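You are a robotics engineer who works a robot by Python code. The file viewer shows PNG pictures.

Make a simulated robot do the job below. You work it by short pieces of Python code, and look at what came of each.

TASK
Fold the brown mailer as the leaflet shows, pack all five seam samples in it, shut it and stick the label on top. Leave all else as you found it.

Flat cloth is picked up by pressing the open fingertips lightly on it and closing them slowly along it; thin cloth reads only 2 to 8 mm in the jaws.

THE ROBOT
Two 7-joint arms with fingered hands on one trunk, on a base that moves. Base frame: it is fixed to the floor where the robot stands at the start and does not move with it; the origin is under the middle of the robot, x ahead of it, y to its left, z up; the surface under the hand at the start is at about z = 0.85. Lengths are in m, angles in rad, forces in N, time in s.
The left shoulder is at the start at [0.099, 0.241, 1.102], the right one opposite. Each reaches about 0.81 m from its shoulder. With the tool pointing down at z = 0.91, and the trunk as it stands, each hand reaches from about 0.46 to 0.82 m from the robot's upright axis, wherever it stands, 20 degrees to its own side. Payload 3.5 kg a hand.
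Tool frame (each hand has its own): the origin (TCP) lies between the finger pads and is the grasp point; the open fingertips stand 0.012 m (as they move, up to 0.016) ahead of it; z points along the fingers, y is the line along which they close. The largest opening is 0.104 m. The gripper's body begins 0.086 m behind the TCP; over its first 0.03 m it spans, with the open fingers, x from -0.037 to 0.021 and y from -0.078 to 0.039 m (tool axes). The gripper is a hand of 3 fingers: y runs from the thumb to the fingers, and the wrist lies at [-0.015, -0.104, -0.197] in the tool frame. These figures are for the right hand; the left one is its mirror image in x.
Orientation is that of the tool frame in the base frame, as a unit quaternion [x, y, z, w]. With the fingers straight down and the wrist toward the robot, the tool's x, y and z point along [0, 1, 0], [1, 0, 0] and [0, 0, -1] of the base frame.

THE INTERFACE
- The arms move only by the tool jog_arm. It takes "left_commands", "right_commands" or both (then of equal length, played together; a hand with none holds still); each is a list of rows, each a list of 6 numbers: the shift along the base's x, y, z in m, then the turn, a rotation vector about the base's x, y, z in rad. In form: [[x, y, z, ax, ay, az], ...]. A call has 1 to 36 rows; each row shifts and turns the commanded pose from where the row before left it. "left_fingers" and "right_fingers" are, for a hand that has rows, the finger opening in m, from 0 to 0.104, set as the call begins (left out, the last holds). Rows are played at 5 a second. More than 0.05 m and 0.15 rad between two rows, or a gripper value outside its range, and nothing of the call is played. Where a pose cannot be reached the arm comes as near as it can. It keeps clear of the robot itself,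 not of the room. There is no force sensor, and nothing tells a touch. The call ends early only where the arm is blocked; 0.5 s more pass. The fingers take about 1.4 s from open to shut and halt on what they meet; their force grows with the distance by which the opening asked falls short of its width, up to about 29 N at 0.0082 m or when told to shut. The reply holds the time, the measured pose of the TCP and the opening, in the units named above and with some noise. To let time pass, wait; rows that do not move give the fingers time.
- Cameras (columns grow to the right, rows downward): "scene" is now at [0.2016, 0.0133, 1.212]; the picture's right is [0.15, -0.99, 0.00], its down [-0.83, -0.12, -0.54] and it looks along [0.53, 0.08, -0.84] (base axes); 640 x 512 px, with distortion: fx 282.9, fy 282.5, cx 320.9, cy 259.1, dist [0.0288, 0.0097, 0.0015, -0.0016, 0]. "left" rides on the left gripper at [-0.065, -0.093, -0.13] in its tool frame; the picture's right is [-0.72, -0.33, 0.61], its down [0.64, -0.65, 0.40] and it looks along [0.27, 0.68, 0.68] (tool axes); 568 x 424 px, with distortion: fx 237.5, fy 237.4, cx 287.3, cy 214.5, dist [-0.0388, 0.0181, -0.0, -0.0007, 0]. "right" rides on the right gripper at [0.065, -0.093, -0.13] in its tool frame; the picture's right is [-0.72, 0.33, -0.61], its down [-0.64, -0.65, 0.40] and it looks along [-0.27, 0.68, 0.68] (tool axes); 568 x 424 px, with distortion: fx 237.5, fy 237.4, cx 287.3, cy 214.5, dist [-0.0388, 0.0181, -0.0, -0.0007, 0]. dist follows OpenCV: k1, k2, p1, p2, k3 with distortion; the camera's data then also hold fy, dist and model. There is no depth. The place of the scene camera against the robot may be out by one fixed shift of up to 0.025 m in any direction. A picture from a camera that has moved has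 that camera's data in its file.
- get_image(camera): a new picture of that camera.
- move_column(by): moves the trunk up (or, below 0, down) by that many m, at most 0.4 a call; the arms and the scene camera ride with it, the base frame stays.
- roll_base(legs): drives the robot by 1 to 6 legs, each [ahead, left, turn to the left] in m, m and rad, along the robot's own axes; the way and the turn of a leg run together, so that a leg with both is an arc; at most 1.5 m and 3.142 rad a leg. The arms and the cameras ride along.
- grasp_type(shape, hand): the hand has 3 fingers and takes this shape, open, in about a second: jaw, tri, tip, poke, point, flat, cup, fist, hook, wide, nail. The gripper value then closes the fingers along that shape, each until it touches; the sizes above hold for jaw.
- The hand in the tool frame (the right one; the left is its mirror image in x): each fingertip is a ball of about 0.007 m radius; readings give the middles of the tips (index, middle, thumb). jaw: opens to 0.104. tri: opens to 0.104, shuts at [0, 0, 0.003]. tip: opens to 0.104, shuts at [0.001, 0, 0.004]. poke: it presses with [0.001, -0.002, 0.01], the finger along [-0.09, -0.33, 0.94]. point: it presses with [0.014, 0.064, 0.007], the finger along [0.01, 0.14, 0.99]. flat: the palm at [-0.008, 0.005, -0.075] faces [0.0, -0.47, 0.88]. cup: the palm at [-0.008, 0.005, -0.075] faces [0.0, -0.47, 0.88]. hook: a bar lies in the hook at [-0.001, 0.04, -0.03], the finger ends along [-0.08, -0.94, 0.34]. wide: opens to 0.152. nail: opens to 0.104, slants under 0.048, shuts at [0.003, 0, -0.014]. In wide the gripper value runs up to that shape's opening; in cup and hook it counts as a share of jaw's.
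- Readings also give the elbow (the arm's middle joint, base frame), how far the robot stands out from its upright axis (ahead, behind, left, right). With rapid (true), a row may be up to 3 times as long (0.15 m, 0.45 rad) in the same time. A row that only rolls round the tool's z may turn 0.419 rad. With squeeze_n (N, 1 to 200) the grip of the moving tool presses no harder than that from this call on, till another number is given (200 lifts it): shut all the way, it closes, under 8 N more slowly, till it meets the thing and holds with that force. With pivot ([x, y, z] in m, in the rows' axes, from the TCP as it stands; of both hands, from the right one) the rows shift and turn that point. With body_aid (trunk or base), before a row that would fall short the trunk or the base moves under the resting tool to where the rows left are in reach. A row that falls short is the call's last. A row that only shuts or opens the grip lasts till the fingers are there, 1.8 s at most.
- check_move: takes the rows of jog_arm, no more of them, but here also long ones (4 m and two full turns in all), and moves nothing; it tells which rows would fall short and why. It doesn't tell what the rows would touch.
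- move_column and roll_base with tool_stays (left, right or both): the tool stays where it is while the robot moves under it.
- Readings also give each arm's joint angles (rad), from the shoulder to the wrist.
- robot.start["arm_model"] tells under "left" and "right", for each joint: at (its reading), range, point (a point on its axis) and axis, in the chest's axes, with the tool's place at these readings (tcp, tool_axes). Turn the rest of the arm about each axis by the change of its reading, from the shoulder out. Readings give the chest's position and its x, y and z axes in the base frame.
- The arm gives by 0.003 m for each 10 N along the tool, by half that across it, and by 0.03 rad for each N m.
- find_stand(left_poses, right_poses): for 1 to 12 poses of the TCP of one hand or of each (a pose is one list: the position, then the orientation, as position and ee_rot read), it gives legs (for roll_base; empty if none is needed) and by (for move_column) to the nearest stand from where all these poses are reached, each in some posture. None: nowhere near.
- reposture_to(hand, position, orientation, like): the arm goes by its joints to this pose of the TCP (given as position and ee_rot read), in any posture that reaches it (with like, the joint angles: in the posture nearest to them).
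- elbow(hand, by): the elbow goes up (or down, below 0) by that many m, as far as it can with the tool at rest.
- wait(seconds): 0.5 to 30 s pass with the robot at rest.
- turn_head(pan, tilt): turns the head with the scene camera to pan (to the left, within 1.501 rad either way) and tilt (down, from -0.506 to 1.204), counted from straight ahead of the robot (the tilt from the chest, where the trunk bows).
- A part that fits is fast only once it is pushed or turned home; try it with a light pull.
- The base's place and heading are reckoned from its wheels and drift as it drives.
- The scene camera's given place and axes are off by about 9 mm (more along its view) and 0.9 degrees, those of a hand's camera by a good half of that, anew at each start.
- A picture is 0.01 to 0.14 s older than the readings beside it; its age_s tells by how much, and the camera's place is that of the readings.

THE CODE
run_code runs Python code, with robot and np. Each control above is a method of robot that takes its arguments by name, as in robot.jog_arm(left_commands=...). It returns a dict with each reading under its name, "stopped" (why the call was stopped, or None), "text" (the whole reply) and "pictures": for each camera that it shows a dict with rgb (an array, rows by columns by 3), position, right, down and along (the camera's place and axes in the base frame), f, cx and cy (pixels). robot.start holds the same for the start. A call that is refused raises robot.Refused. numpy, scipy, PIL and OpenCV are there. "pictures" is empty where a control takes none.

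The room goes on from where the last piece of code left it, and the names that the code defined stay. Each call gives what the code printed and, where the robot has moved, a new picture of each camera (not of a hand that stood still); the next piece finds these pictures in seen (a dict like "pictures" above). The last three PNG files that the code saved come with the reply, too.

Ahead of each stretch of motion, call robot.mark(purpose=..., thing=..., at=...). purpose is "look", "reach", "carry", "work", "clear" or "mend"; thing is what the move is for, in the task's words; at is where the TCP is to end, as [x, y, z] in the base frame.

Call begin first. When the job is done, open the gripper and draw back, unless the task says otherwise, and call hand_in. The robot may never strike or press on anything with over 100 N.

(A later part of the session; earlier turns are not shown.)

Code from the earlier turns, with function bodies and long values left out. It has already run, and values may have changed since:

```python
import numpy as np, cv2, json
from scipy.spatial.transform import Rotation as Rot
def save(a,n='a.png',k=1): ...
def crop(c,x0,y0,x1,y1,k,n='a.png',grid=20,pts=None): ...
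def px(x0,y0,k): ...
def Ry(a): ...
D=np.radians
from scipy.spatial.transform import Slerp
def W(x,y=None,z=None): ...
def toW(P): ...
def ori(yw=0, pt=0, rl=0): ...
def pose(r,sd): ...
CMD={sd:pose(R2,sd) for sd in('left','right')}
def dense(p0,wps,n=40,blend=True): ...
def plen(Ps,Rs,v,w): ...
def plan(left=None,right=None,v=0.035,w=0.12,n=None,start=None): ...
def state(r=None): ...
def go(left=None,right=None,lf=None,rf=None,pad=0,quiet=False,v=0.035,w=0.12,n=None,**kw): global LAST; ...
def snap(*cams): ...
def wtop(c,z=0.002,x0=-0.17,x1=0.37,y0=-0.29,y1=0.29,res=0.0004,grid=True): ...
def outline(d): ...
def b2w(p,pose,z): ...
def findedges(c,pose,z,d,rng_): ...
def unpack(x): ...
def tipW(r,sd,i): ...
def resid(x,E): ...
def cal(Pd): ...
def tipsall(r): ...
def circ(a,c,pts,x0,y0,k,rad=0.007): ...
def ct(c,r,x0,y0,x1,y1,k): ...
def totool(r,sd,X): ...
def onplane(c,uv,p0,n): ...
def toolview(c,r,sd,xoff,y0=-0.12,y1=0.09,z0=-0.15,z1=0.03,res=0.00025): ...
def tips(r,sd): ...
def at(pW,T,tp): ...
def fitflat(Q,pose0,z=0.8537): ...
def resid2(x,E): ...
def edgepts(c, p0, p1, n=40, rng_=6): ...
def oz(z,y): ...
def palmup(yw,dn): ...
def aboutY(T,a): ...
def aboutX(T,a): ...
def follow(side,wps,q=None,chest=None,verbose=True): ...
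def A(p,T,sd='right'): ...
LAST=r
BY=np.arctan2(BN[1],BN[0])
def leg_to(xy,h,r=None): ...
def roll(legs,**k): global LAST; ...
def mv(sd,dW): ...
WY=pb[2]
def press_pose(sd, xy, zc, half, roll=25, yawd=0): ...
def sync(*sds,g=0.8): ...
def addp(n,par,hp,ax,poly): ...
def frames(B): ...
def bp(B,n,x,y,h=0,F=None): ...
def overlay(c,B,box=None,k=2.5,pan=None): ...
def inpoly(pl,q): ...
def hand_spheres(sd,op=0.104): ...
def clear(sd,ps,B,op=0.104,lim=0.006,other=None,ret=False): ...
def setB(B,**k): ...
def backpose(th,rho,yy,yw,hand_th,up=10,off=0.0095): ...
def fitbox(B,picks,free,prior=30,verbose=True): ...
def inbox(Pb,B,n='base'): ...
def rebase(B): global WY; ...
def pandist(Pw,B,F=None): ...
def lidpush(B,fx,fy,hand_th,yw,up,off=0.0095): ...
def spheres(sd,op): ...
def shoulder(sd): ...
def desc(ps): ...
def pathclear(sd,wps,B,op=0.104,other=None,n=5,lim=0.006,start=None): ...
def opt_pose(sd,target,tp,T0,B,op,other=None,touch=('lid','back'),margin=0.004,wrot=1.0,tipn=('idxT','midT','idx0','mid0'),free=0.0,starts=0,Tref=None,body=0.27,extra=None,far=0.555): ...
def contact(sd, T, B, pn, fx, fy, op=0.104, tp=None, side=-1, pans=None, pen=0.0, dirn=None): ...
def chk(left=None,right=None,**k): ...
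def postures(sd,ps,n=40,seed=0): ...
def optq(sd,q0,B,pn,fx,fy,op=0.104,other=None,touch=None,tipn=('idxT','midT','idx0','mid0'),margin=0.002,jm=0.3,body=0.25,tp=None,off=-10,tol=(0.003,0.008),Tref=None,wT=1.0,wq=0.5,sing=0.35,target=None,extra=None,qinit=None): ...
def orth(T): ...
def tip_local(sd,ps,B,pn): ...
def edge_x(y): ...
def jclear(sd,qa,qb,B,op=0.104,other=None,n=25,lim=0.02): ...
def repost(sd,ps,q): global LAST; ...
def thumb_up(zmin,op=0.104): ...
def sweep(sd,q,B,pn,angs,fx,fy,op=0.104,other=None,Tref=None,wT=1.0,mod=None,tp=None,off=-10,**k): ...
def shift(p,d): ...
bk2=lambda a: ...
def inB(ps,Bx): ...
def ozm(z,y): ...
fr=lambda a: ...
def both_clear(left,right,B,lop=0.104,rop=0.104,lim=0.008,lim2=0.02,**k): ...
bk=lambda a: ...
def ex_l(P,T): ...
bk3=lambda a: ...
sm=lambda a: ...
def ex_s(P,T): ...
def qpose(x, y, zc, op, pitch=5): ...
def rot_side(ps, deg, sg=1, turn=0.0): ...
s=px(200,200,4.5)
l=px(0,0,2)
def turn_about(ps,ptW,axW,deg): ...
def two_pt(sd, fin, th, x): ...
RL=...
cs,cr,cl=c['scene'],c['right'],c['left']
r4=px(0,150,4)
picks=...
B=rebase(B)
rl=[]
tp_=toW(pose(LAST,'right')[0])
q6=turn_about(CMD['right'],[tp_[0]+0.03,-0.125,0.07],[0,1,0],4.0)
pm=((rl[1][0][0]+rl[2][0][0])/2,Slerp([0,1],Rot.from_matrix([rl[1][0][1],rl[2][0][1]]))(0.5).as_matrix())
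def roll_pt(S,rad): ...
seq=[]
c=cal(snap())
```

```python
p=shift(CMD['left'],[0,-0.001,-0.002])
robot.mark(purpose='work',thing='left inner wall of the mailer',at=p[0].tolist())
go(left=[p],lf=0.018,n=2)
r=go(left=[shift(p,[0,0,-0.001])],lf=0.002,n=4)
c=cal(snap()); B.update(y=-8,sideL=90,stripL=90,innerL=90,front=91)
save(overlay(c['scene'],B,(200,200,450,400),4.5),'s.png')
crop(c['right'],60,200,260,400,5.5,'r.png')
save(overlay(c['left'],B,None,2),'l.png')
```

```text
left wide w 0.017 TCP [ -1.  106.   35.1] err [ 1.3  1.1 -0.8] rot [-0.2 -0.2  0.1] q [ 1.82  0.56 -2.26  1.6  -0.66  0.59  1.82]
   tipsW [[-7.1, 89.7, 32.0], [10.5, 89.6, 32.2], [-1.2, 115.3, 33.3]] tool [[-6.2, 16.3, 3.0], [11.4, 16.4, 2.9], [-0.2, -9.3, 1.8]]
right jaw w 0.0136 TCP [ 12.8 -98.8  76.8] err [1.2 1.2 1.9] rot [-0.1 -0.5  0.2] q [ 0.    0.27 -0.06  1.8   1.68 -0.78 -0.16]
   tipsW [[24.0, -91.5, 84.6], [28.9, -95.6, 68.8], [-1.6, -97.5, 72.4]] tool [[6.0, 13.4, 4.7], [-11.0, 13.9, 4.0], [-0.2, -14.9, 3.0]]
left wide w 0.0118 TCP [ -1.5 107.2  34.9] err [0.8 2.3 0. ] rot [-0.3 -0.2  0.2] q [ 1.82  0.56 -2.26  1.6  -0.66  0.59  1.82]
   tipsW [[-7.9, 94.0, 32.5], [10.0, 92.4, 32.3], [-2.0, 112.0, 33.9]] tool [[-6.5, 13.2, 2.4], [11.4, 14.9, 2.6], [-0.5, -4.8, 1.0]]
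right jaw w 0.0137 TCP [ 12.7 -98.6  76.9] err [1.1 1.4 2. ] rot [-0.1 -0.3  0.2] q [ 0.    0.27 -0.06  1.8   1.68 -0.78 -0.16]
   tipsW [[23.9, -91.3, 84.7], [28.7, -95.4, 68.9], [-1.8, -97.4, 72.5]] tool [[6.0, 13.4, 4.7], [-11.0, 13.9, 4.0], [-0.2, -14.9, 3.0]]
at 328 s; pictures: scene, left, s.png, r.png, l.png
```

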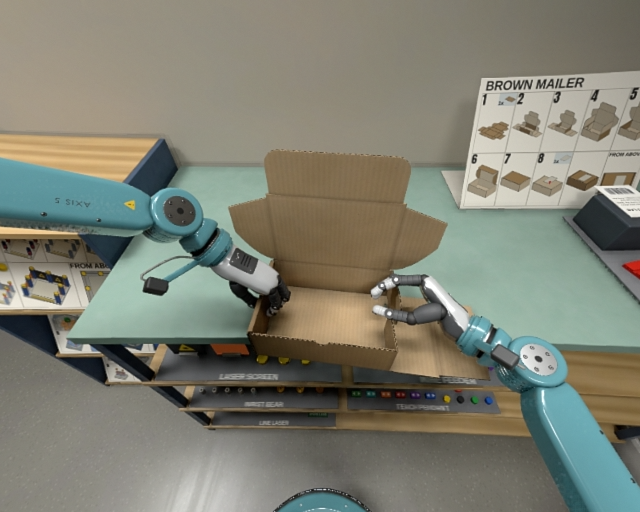

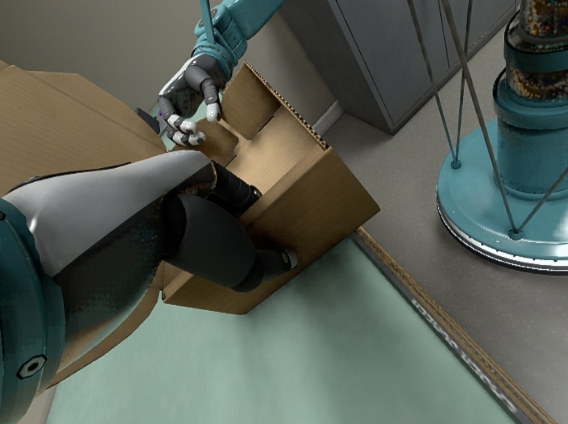

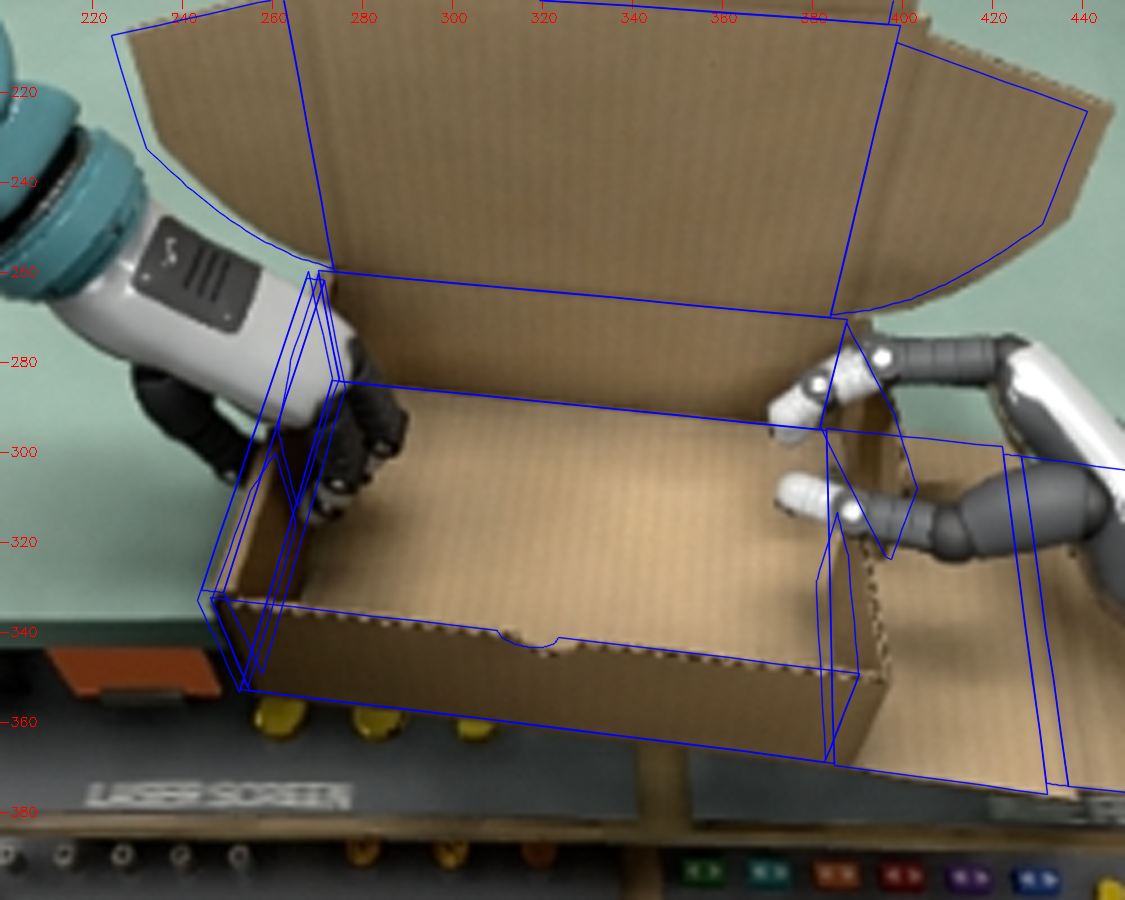

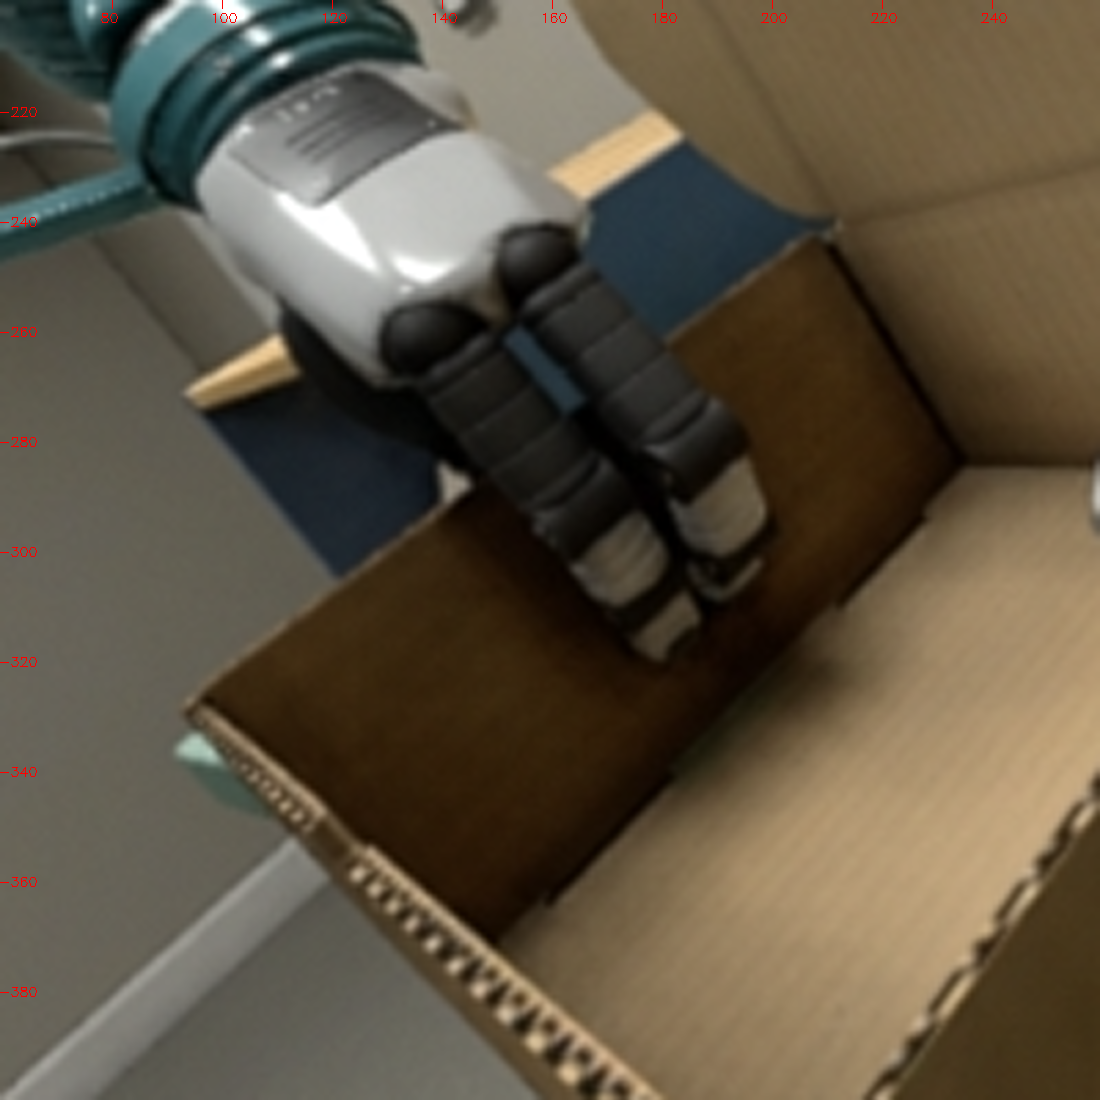

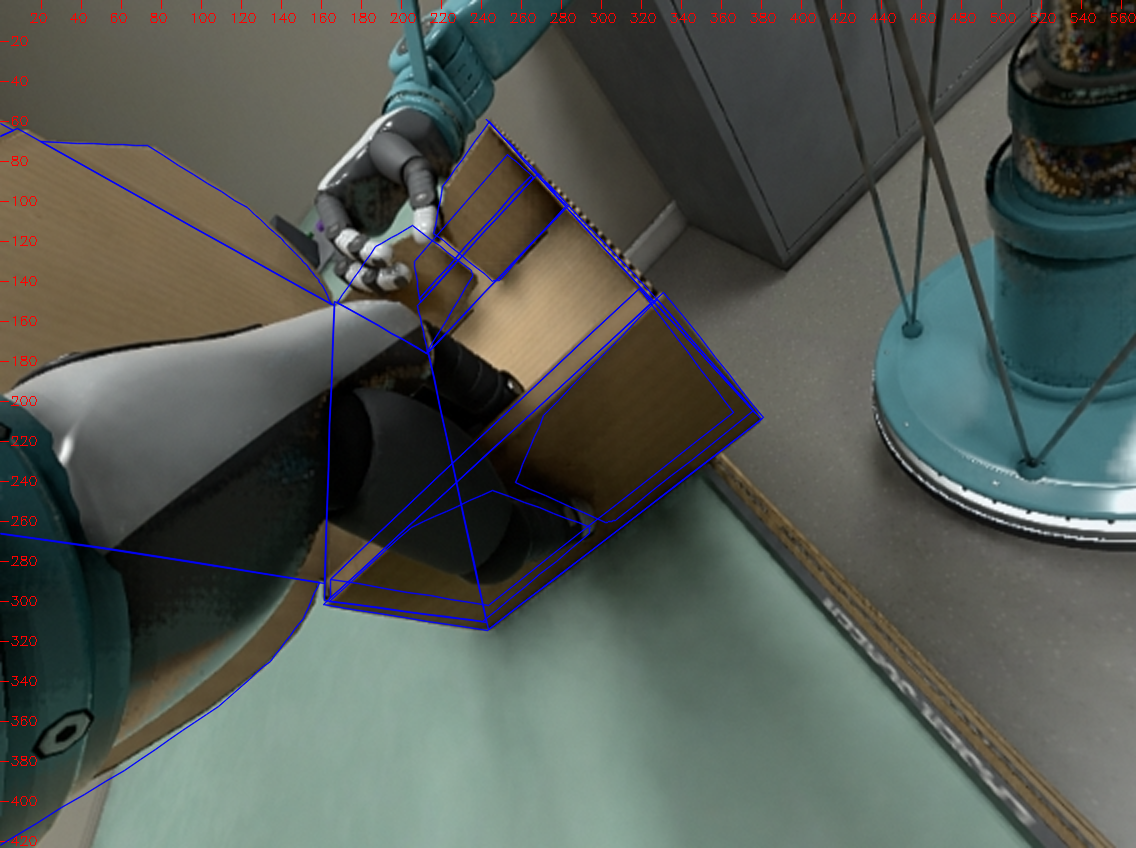

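```python
print(LAST['text'])
crop(c['right'],135,270,245,380,10,'r.png'); crop(c['scene'],235,250,300,360,9,'s.png')
```

```text
clock: 327.7
left_position: [0.5321, 0.265, 0.8859]
left_ee_rot: [0.964, -0.266, 0.002, 0.0]
left_width: 0.0118
left_shape: wide
left_fingertips: [[-0.0065, 0.0132, 0.0024], [0.0114, 0.0149, 0.0026], [-0.0005, -0.0048, 0.001]]
left_joint angles: [1.817, 0.559, -2.264, 1.599, -0.656, 0.588, 1.822]
left_elbow: [0.5287, 0.567, 1.2469]
right_position: [0.4382, 0.0813, 0.9279]
right_ee_rot: [0.614, 0.483, 0.569, -0.255]
right_width: 0.0137
right_shape: jaw
right_fingertips: [[0.006, 0.0134, 0.0047], [-0.011, 0.0139, 0.004], [-0.0002, -0.0149, 0.003]]
right_joint angles: [0.002, 0.269, -0.061, 1.803, 1.682, -0.778, -0.155]
right_elbow: [-0.0075, 0.0381, 0.9305]
left joints allow a turn about the tool's z of: [5.585, -0.349]
trunk travel left (down, up): [-0.319, 0.435]
robot x, y, heading: [0.0698, 0.3499, -0.423]
stands out: [0.533, 0.24, 0.459, 0.377]
chest position: [0.1081, 0.3385, 1.2275]
chest axes: [[0.9055, -0.4096, -0.1108], [0.4121, 0.9111, -0.0001], [0.101, -0.0456, 0.9938]]
head pan, tilt: [0.0, 0.848]
at 328 s; pictures: r.png, s.png
```

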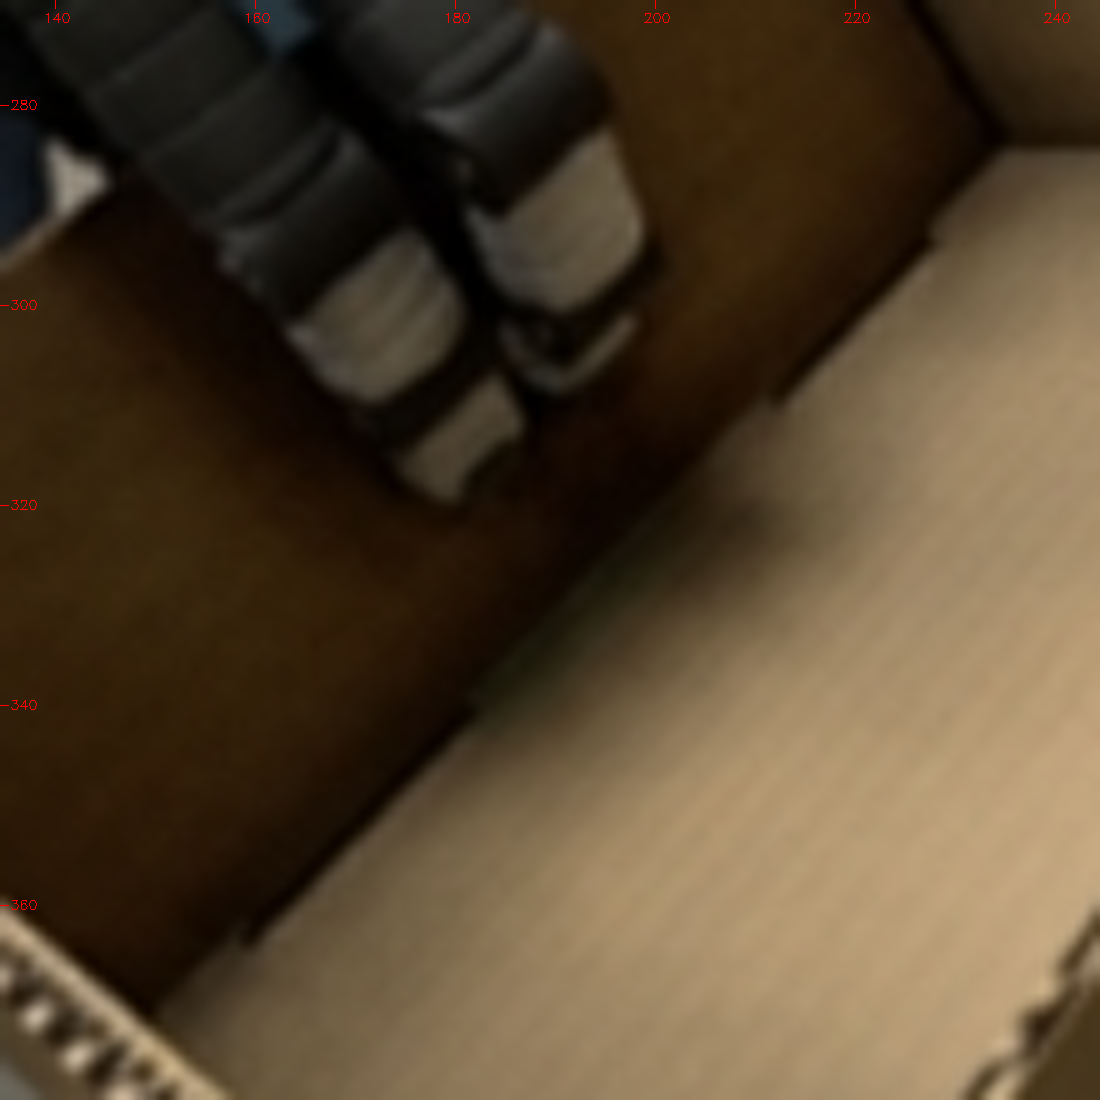

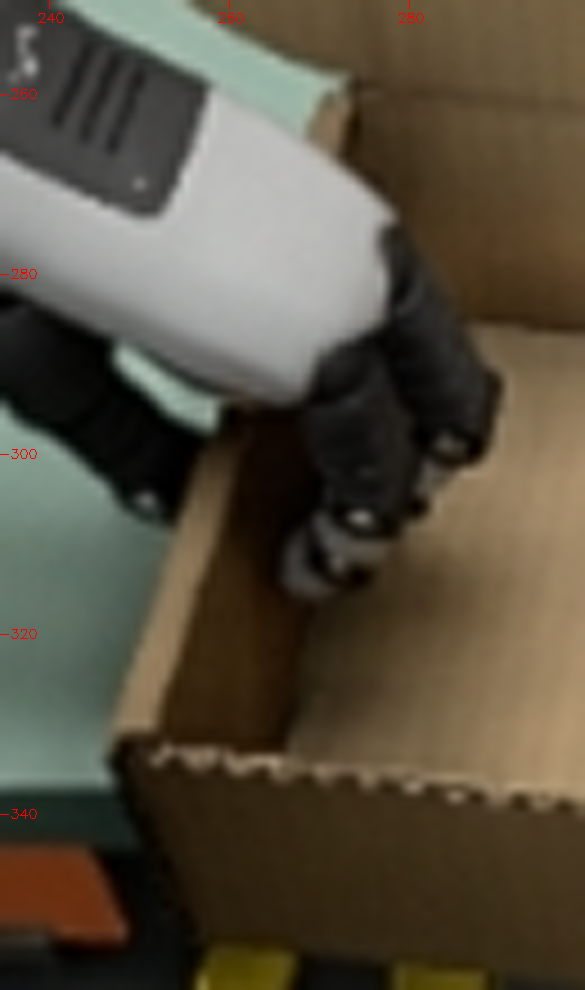

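```python
p=shift(CMD['left'],[0,0,-0.006])
robot.mark(purpose='work',thing='tabs of the left inner wall',at=p[0].tolist())
r=go(left=[p],n=3)
c0=cal(snap()); a0=crop(c0['right'],135,270,245,380,7,None)
r=go(left=[shift(p,[0,0,0.002])],lf=0.026,n=3)
c=cal(snap()); a1=crop(c['right'],135,270,245,380,7,None)
save(np.hstack([a0,a1]),'r.png'); crop(c['scene'],235,250,300,360,9,'s.png')
```

```text
left wide w 0.0118 TCP [ -0.6 107.1  34.4] err [1.7 2.1 5.5] rot [-0.5 -0.4  0.2] q [ 1.81  0.56 -2.26  1.59 -0.65  0.59  1.82]
   tipsW [[-6.0, 94.9, 31.3], [10.7, 94.0, 32.8], [-1.1, 111.9, 33.4]] tool [[-5.5, 12.1, 3.1], [11.2, 13.1, 1.7], [-0.5, -4.8, 1.0]]
right jaw w 0.0132 TCP [ 12.1 -98.5  76.7] err [0.4 1.5 1.8] rot [-0.2 -0.4  0.2] q [ 0.    0.27 -0.06  1.8   1.68 -0.78 -0.16]
   tipsW [[23.2, -91.3, 84.5], [28.1, -95.3, 68.7], [-2.0, -96.9, 72.6]] tool [[6.0, 13.4, 4.7], [-11.0, 13.9, 4.0], [0.1, -14.4, 3.3]]
left wide w 0.0254 TCP [ -1.5 106.5  30.2] err [ 0.7  1.6 -0.7] rot [-0.3 -0.2  0.1] q [ 1.81  0.55 -2.26  1.59 -0.66  0.58  1.82]
   tipsW [[-8.2, 86.9, 26.5], [10.1, 86.8, 26.4], [-0.4, 127.6, 27.1]] tool [[-6.7, 19.6, 3.7], [11.6, 19.7, 3.8], [1.1, -21.1, 3.1]]
right jaw w 0.0139 TCP [ 13.1 -99.3  77.2] err [1.4 0.6 2.3] rot [-0.1 -0.3  0.2] q [ 0.    0.27 -0.06  1.8   1.68 -0.78 -0.16]
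   tipsW [[24.2, -92.1, 85.0], [29.1, -96.1, 69.2], [-0.8, -97.5, 73.3]] tool [[6.0, 13.4, 4.7], [-11.0, 13.9, 4.0], [0.2, -14.1, 3.4]]
at 330 s; pictures: scene, left, r.png, s.png
```

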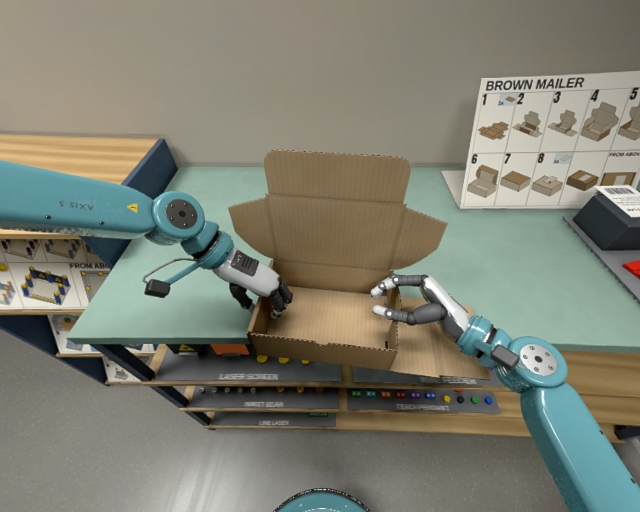

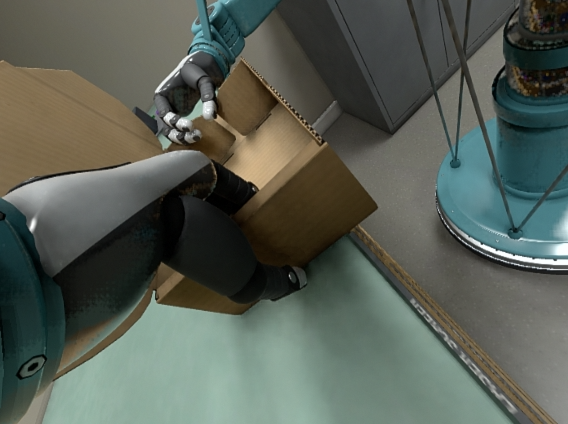

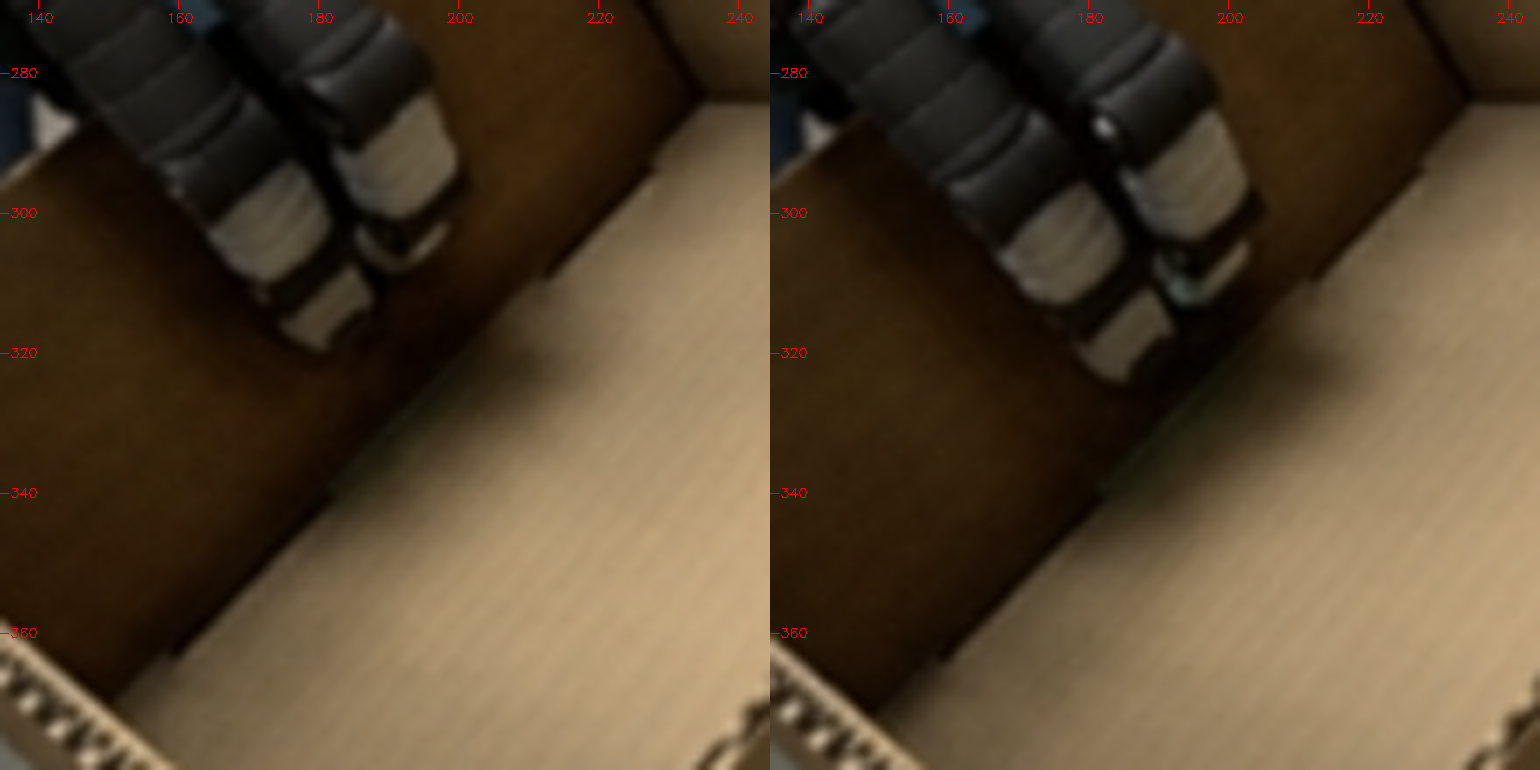

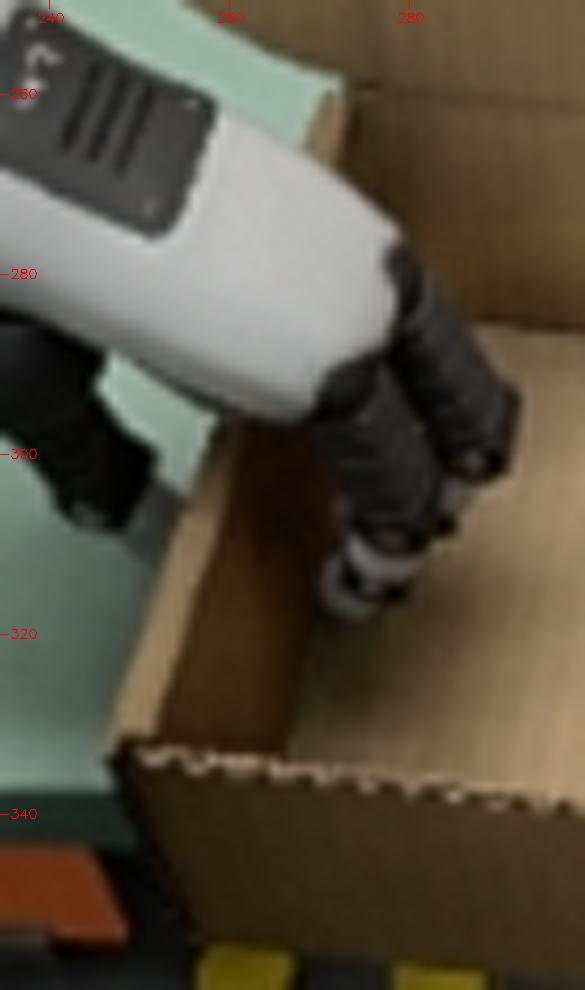

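```python
B.update(y=-11.5,x=0); B=rebase(B); B.update(front=90,back=88,earFR=85,earBR=68,earFL=90,earBL=90)
print([round(edge_x(y),3) for y in(-.27,-.2,0,.2)], toW(shoulder('left')),toW(shoulder('right')),np.degrees(BY-WY))
lp=press_pose('left',(0.004,0.032),0.0045,0.054,roll=0,yawd=25); print(desc(lp),clear('left',lp,B,0.094,0.025))
print(toW(lp[0]+lp[1]@np.array([0,-0.054,0.003])),toW(lp[0]+lp[1]@np.array([0,0.054,0.003])))
l1=shift(CMD['left'],[0,-0.003,0.075]); l2=shift(lp,[0,0.01,0.10])
T_e=oz([0,np.cos(D(22)),-np.sin(D(22))],[1,0,0.1])
r1=shift(CMD['right'],[0,-0.004,0.018]); r2=at([0.0,-0.175,0.085],T_e,np.zeros(3)); r3=at([0.002,-0.168,0.042],T_e,np.zeros(3))
pathclear('right',[r2,r3],B,op=0.03,start=r1,lim=0.008); pathclear('left',[l1,l2],B,op=0.03,lim=0.006)
follow('left',[l1,l2,lp]); follow('right',[r1,r2,r3]);
```

```text
[np.float64(-0.003), np.float64(-0.011), np.float64(-0.033), np.float64(-0.056)] [-0.409   0.2038  0.3733] [-0.353  -0.2739  0.3733] 6.434458804597243
('P', [7.0, 33.0, 8.0], 'z', [0.0, -0.0, -1.0], 'y', [0.47, -0.88, 0.0]) [('base', 'idxT', -4.5), ('back', 'mid2', 22.6), ('earFL', 'th1', 23.9), ('innerL', 'th1', 17.4), ('bench', 'idxT', -2.3)]
[-0.0189  0.081   0.005 ] [ 0.0323 -0.0141  0.0052]
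0.2 [('earBR', 'mid1', 5.5)]
0.4 [('earBR', 'mid0', 0.5)]
0.6 [('earBR', 'midT', 2.0)]
0.0 [('innerL', 'idxT', 5.1)]
0.2 [('innerL', 'idxT', 5.7)]
[ 2.    0.58 -2.26  1.69 -0.63  0.66  1.93] 0.0001 elbow [-0.17  0.38  0.44] wrist [0.01 0.22 0.3 ]
[ 2.23  0.24 -2.55  1.87 -0.54  0.07  2.53] 0.0 elbow [-0.15  0.29  0.51] wrist [-0.03  0.14  0.31]
[ 1.94  0.18 -2.56  1.73 -0.1  -0.06  1.98] 0.0034 elbow [-0.12  0.28  0.43] wrist [-0.03  0.13  0.21]
[-0.    0.3  -0.06  1.86  1.65 -0.77 -0.07] 0.0 elbow [-0.35 -0.36  0.08] wrist [-0.07 -0.3   0.1 ]
[-0.15  0.51  0.08  2.02  1.51 -0.76  0.25] 0.0 elbow [-0.38 -0.43  0.11] wrist [-0.1  -0.37  0.14]
[-0.14  0.44  0.04  1.89  1.57 -0.75  0.07] 0.0001 elbow [-0.38 -0.41  0.1 ] wrist [-0.1  -0.36  0.09]
at 330 s; pictures: none, as the robot has not moved
```

```python
r1=shift(CMD['right'],[0,-0.006,0.024]); r2=at([0.004,-0.172,0.098],T_e,np.zeros(3))
pathclear('right',[r2,r3],B,op=0.03,start=r1,lim=0.008)
lq=[l1,l2,shift(lp,[0,0,0.012])]
r=chk(left=lq+[lp],v=0.022)
if 'every row' in r['text']:
    robot.mark(purpose='reach',thing='right ears of the mailer (left hand holds its floor)',at=r3[0].tolist())
    go(left=[l1],right=[r1],lf=0.04,v=0.02,quiet=True)
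    go(left=lq[1:],right=[r2,r3],lf=0.096,rf=0.03,v=0.02,quiet=True)
    r=go(left=[lp],v=0.004); print([k for k in r if 'reach' in k])
    c=cal(snap())
    save(overlay(c['scene'],B,(200,200,520,420),3.5),'s.png')
    save(overlay(c['right'],B,None,2),'r.png')
    save(overlay(c['left'],B,None,2),'l.png')
```

```text
every row is in reach
left wide w 0.0918 TCP [ 8.3 34.9 12.7] err [1.6 1.4 4.6] rot [-0.6 -0.6 -0.2] q [ 0.6   0.24 -0.63  1.74 -2.35  1.38  2.7 ]
   tipsW [[29.1, -16.1, 8.9], [42.9, -7.2, 9.6], [-17.5, 84.3, 10.0]] tool [[-5.7, 54.7, 4.6], [10.7, 53.3, 4.0], [0.4, -55.8, 1.8]]
right jaw w 0.029 TCP [   2.7 -167.4   40.4] err [ 0.7  0.6 -1.6] rot [ 0.1 -0.1 -0. ] q [-0.13  0.44  0.04  1.89  1.57 -0.74  0.07]
   tipsW [[23.9, -160.5, 46.1], [25.3, -166.5, 31.0], [-20.9, -165.9, 37.8]] tool [[5.8, 21.9, 4.3], [-10.5, 21.7, 4.3], [0.4, -23.6, 2.3]]
[]
at 338 s; pictures: scene, right, left, s.png, r.png, l.png
```

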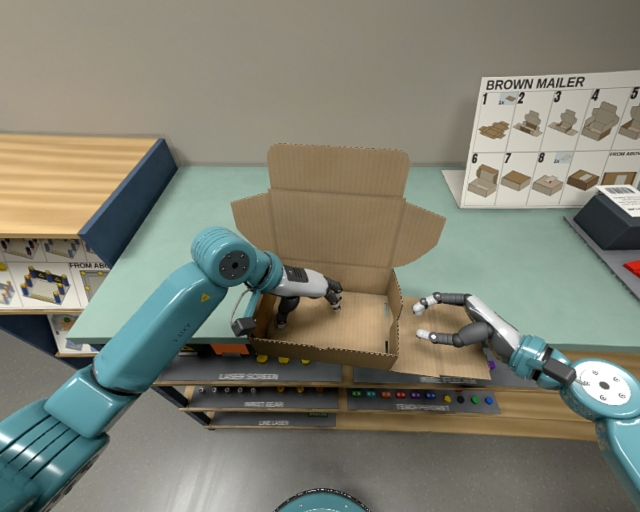

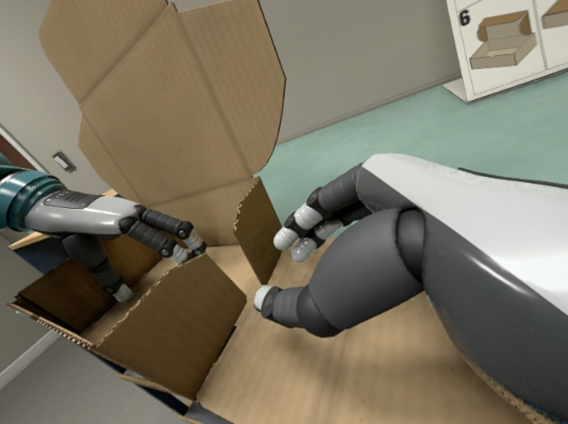

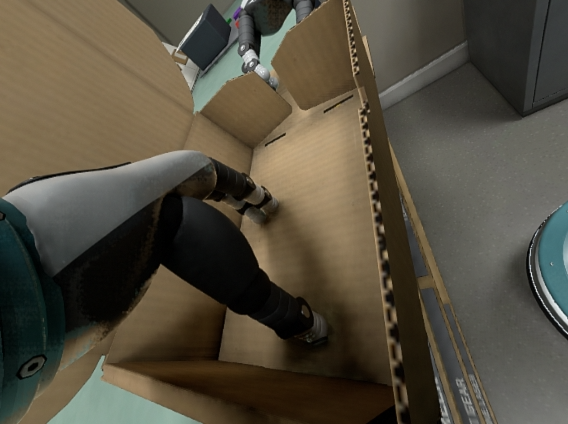

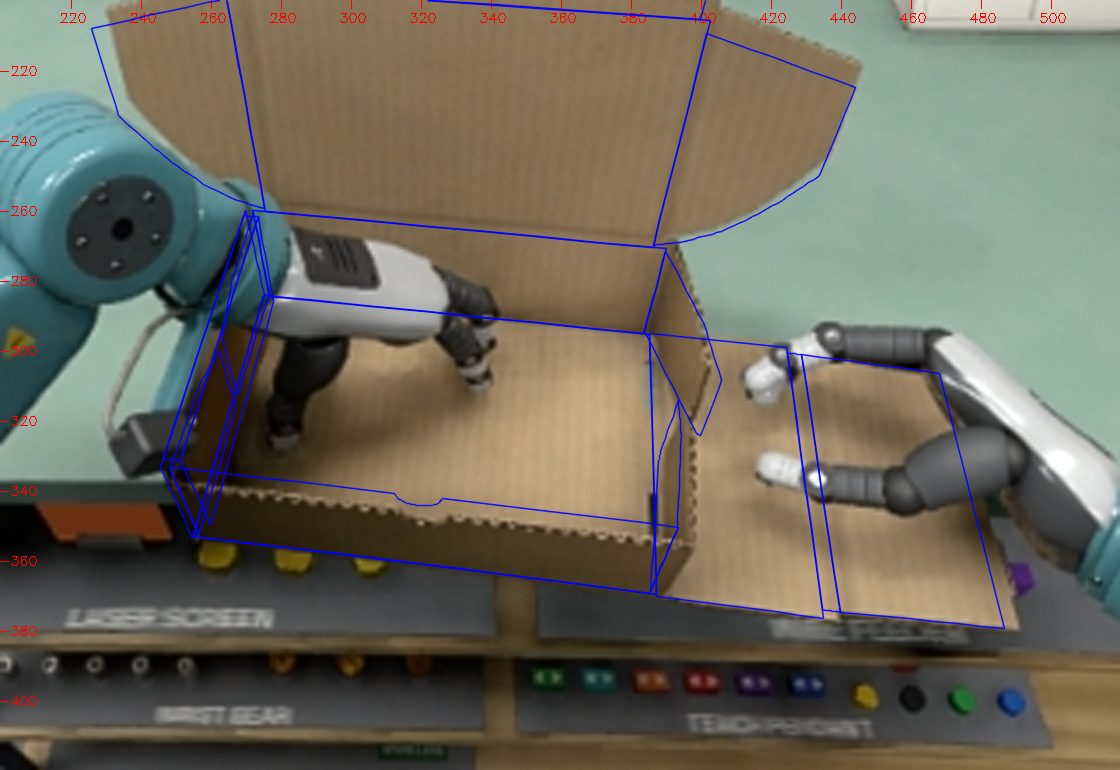

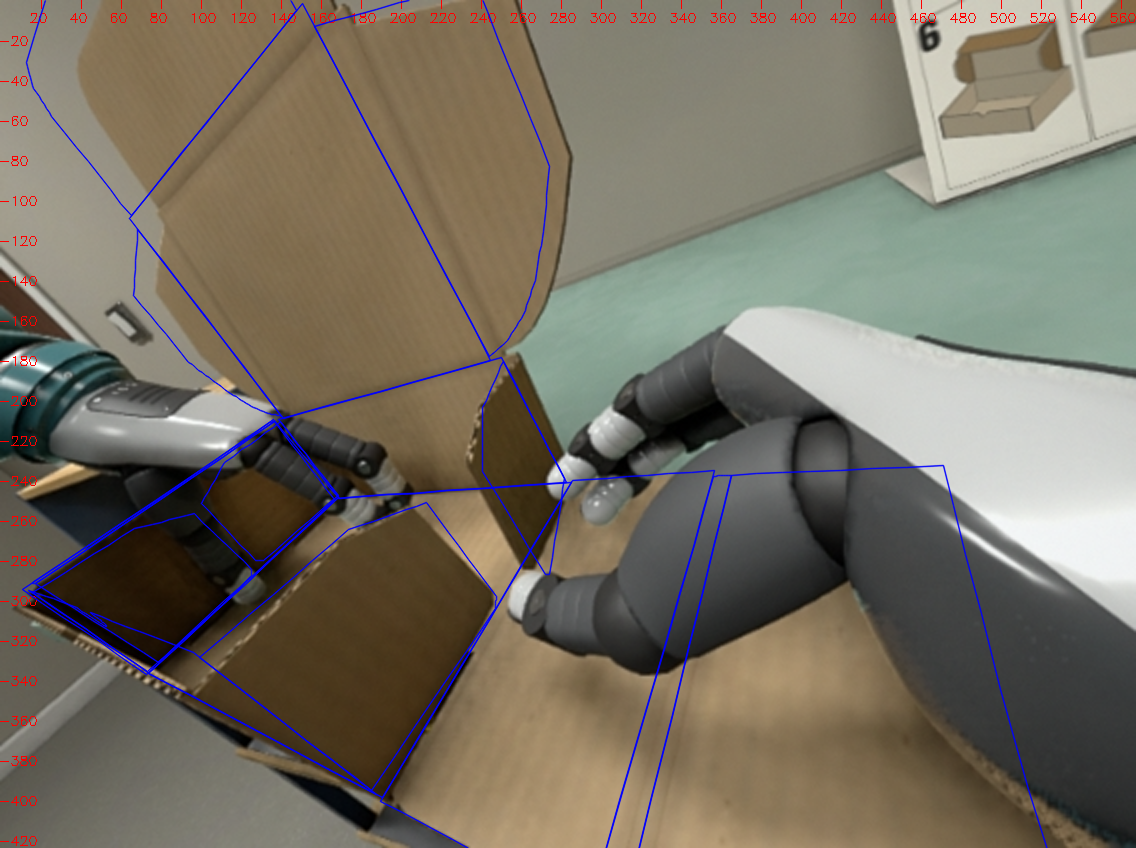

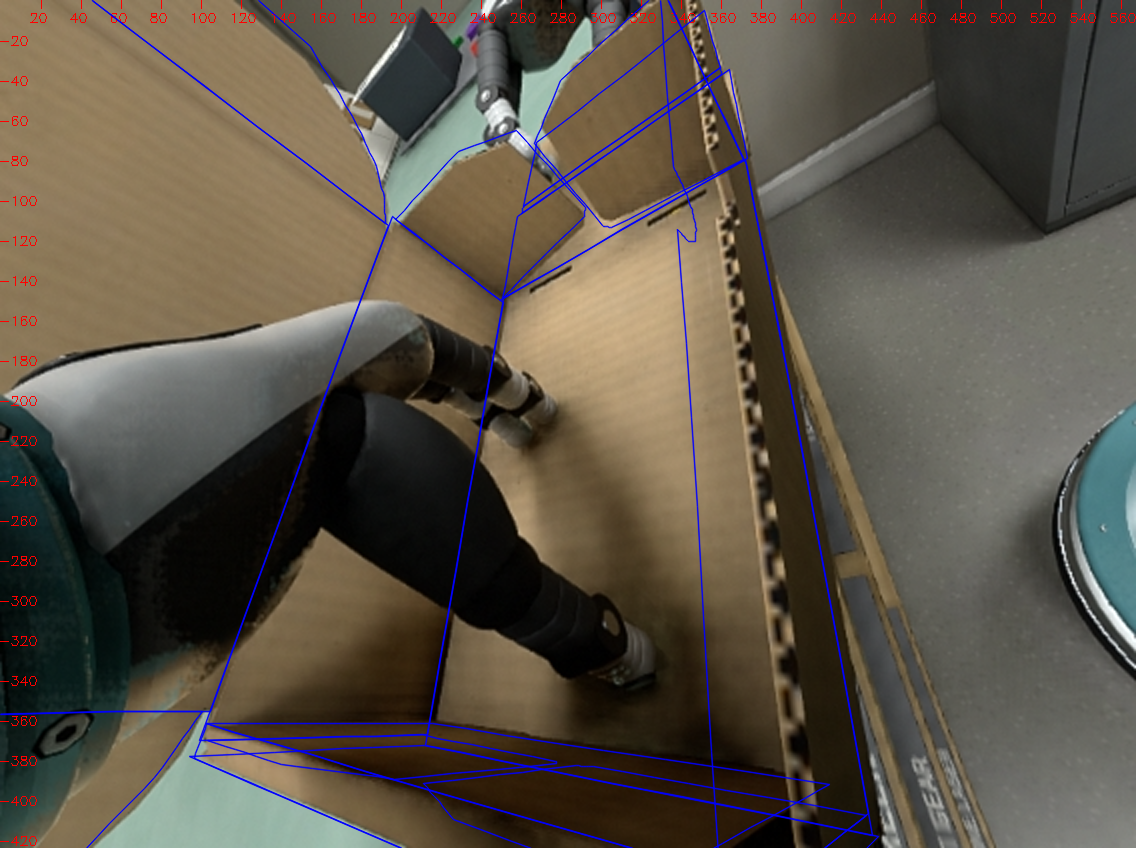

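```python
s=px(200,200,3.5); l=px(0,0,2); cs,cr,cl=c['scene'],c['right'],c['left']
picks=[(cs,'wingL',271,174.7,s(104,10)),(cs,'wingR',271,-174.7,s(862,66)),(cs,'innerR',-70,-278,s(1018,630)),(cs,'front',-153,-113,s(694,546)),(cs,'front',-153,113,s(180,485)),(cs,'front',-143,0,s(428,522)),
(cr,'wingR',216,-174.7,l(571,155)),(cr,'back',153,-113,l(516,353)),(cr,'front',-153,-113,l(195,698)),(cr,'earFR',-80,-185,l(490,603)),(cr,'earBR',80,-185,l(530,568)),(cr,'front',-76,-113,l(385,803)),
(cl,'base',-40,-110,l(677,207)),(cl,'base',40,-110,l(551,279)),(cl,'earFR',-80,-185,l(607,223)),(cl,'earBR',80,-185,l(586,222)),(cl,'front',-153,-10.7,l(716,150)),(cl,'base',76,107,l(438,723))]
B=fitbox(B,picks,['x','y','yaw','front','back','lid','earFR','earBR']); B=rebase(B)
oth=(pose(LAST,'left'),0.094)
def ear_push(a,w=54,zt=0.036,pitch=24):
    B2=dict(B); B2.update(earFR=a,earBR=a); F=frames(B2)
    pf=bp(B2,'earFR',-108,-113-w,-9,F); pb=bp(B2,'earBR',108,-113-w,-9,F); op=np.linalg.norm((pb-pf)[:2])-0.0145
    T=oz([0,np.cos(D(pitch)),-np.sin(D(pitch))],[1,0,0.03]); ps=at((pf+pb)/2,T,np.array([0,0,0.003]))
    print(a,round(op,3),desc(ps),clear('right',ps,B2,op,0.005,other=oth),clear('left',oth[0],B2,0.094,0.015)); return ps,op
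ep=[ear_push(a) for a in(88,110,128,145,160)]
```

```text
{'x': -2.4, 'y': -4.1, 'yaw': 0.8, 'front': 86.2, 'back': 84.9, 'lid': -3.1, 'earFR': 88.8, 'earBR': 78.2} res [[0.7, 1.5], [-2.0, -0.4], [-0.8, -0.9], [-0.8, -1.1], [-1.5, 0.7], [-0.0, -0.1], [-0.8, 2.4], [-3.1, 0.3], [-8.2, -9.4], [-0.7, -3.1], [-3.3, 3.6], [-0.5, -0.6], [-1.4, -2.2], [-1.3, -1.5], [-1.8, -1.1], [0.0, -4.5], [-7.1, -7.6], [0.1, -6.8]]
88 0.035 ('P', [0.0, -127.0, 39.0], 'z', [-0.0, 0.91, -0.41], 'y', [1.0, 0.01, 0.03]) [('earFR', 'thT', 0.1), ('earBR', 'idxT', -3.2)] [('base', 'thT', 0.0), ('innerL', 'th1', 11.4), ('bench', 'thT', 2.2)]
110 0.035 ('P', [0.0, -106.0, 39.0], 'z', [-0.0, 0.91, -0.41], 'y', [1.0, 0.01, 0.03]) [('earFR', 'thT', 0.1), ('earBR', 'idxT', -2.7)] [('base', 'thT', 0.0), ('innerL', 'th1', 11.4), ('bench', 'thT', 2.2)]
128 0.047 ('P', [0.0, -90.0, 39.0], 'z', [-0.0, 0.91, -0.41], 'y', [1.0, 0.01, 0.03]) [('earFR', 'thT', 0.2), ('earBR', 'idxT', -2.0)] [('base', 'thT', 0.0), ('innerL', 'th1', 11.4), ('bench', 'thT', 2.2)]
145 0.066 ('P', [0.0, -77.0, 38.0], 'z', [-0.0, 0.91, -0.41], 'y', [1.0, 0.01, 0.03]) [('earFR', 'thT', 0.3), ('earBR', 'idxT', -1.1)] [('base', 'thT', 0.0), ('innerL', 'th1', 11.4), ('bench', 'thT', 2.2)]
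160 0.089 ('P', [0.0, -68.0, 37.0], 'z', [-0.0, 0.91, -0.41], 'y', [1.0, 0.01, 0.03]) [('earFR', 'thT', 0.2), ('earBR', 'idxT', -0.3)] [('base', 'thT', 0.0), ('innerL', 'th1', 11.4), ('bench', 'thT', 2.2)]
at 338 s; pictures: none, as the robot has not moved
```

```python
robot.mark(purpose='work',thing='right ears of the mailer',at=ep[-1][0][0].tolist())
go(right=[ep[0][0],ep[1][0]],rf=0.035,v=0.014,quiet=True)
go(right=[ep[2][0]],rf=0.047,n=2,quiet=True)
go(right=[ep[3][0]],rf=0.066,n=2,quiet=True)
r=go(right=[ep[4][0]],rf=0.089,n=2)
c=cal(snap()); B.update(earFR=160,earBR=160)
save(overlay(c['scene'],B,(200,200,520,420),3.5),'s.png')
save(overlay(c['left'],B,None,2),'l.png')
```

```text
left wide w 0.0947 TCP [11.5 38.9 11.5] err [1.9 1.5 3.4] rot [-0.6 -0.7 -0.2] q [ 0.6   0.24 -0.63  1.74 -2.35  1.38  2.7 ]
   tipsW [[31.1, -11.9, 8.0], [45.5, -2.8, 9.4], [-13.5, 87.8, 8.1]] tool [[-5.9, 54.1, 4.3], [11.1, 52.6, 3.0], [0.1, -55.0, 2.5]]
right jaw w 0.09 TCP [  1.3 -66.7  38.4] err [0.9 1.4 1. ] rot [-0.1  0.1  0.1] q [-0.05  0.3  -0.18  1.97  1.07 -0.7   0.45]
   tipsW [[53.2, -60.0, 42.9], [55.1, -67.2, 28.3], [-52.7, -64.8, 36.5]] tool [[5.5, 52.1, 4.2], [-10.8, 53.6, 3.5], [0.4, -54.0, 2.6]]
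at 344 s; pictures: scene, right, s.png, l.png
```

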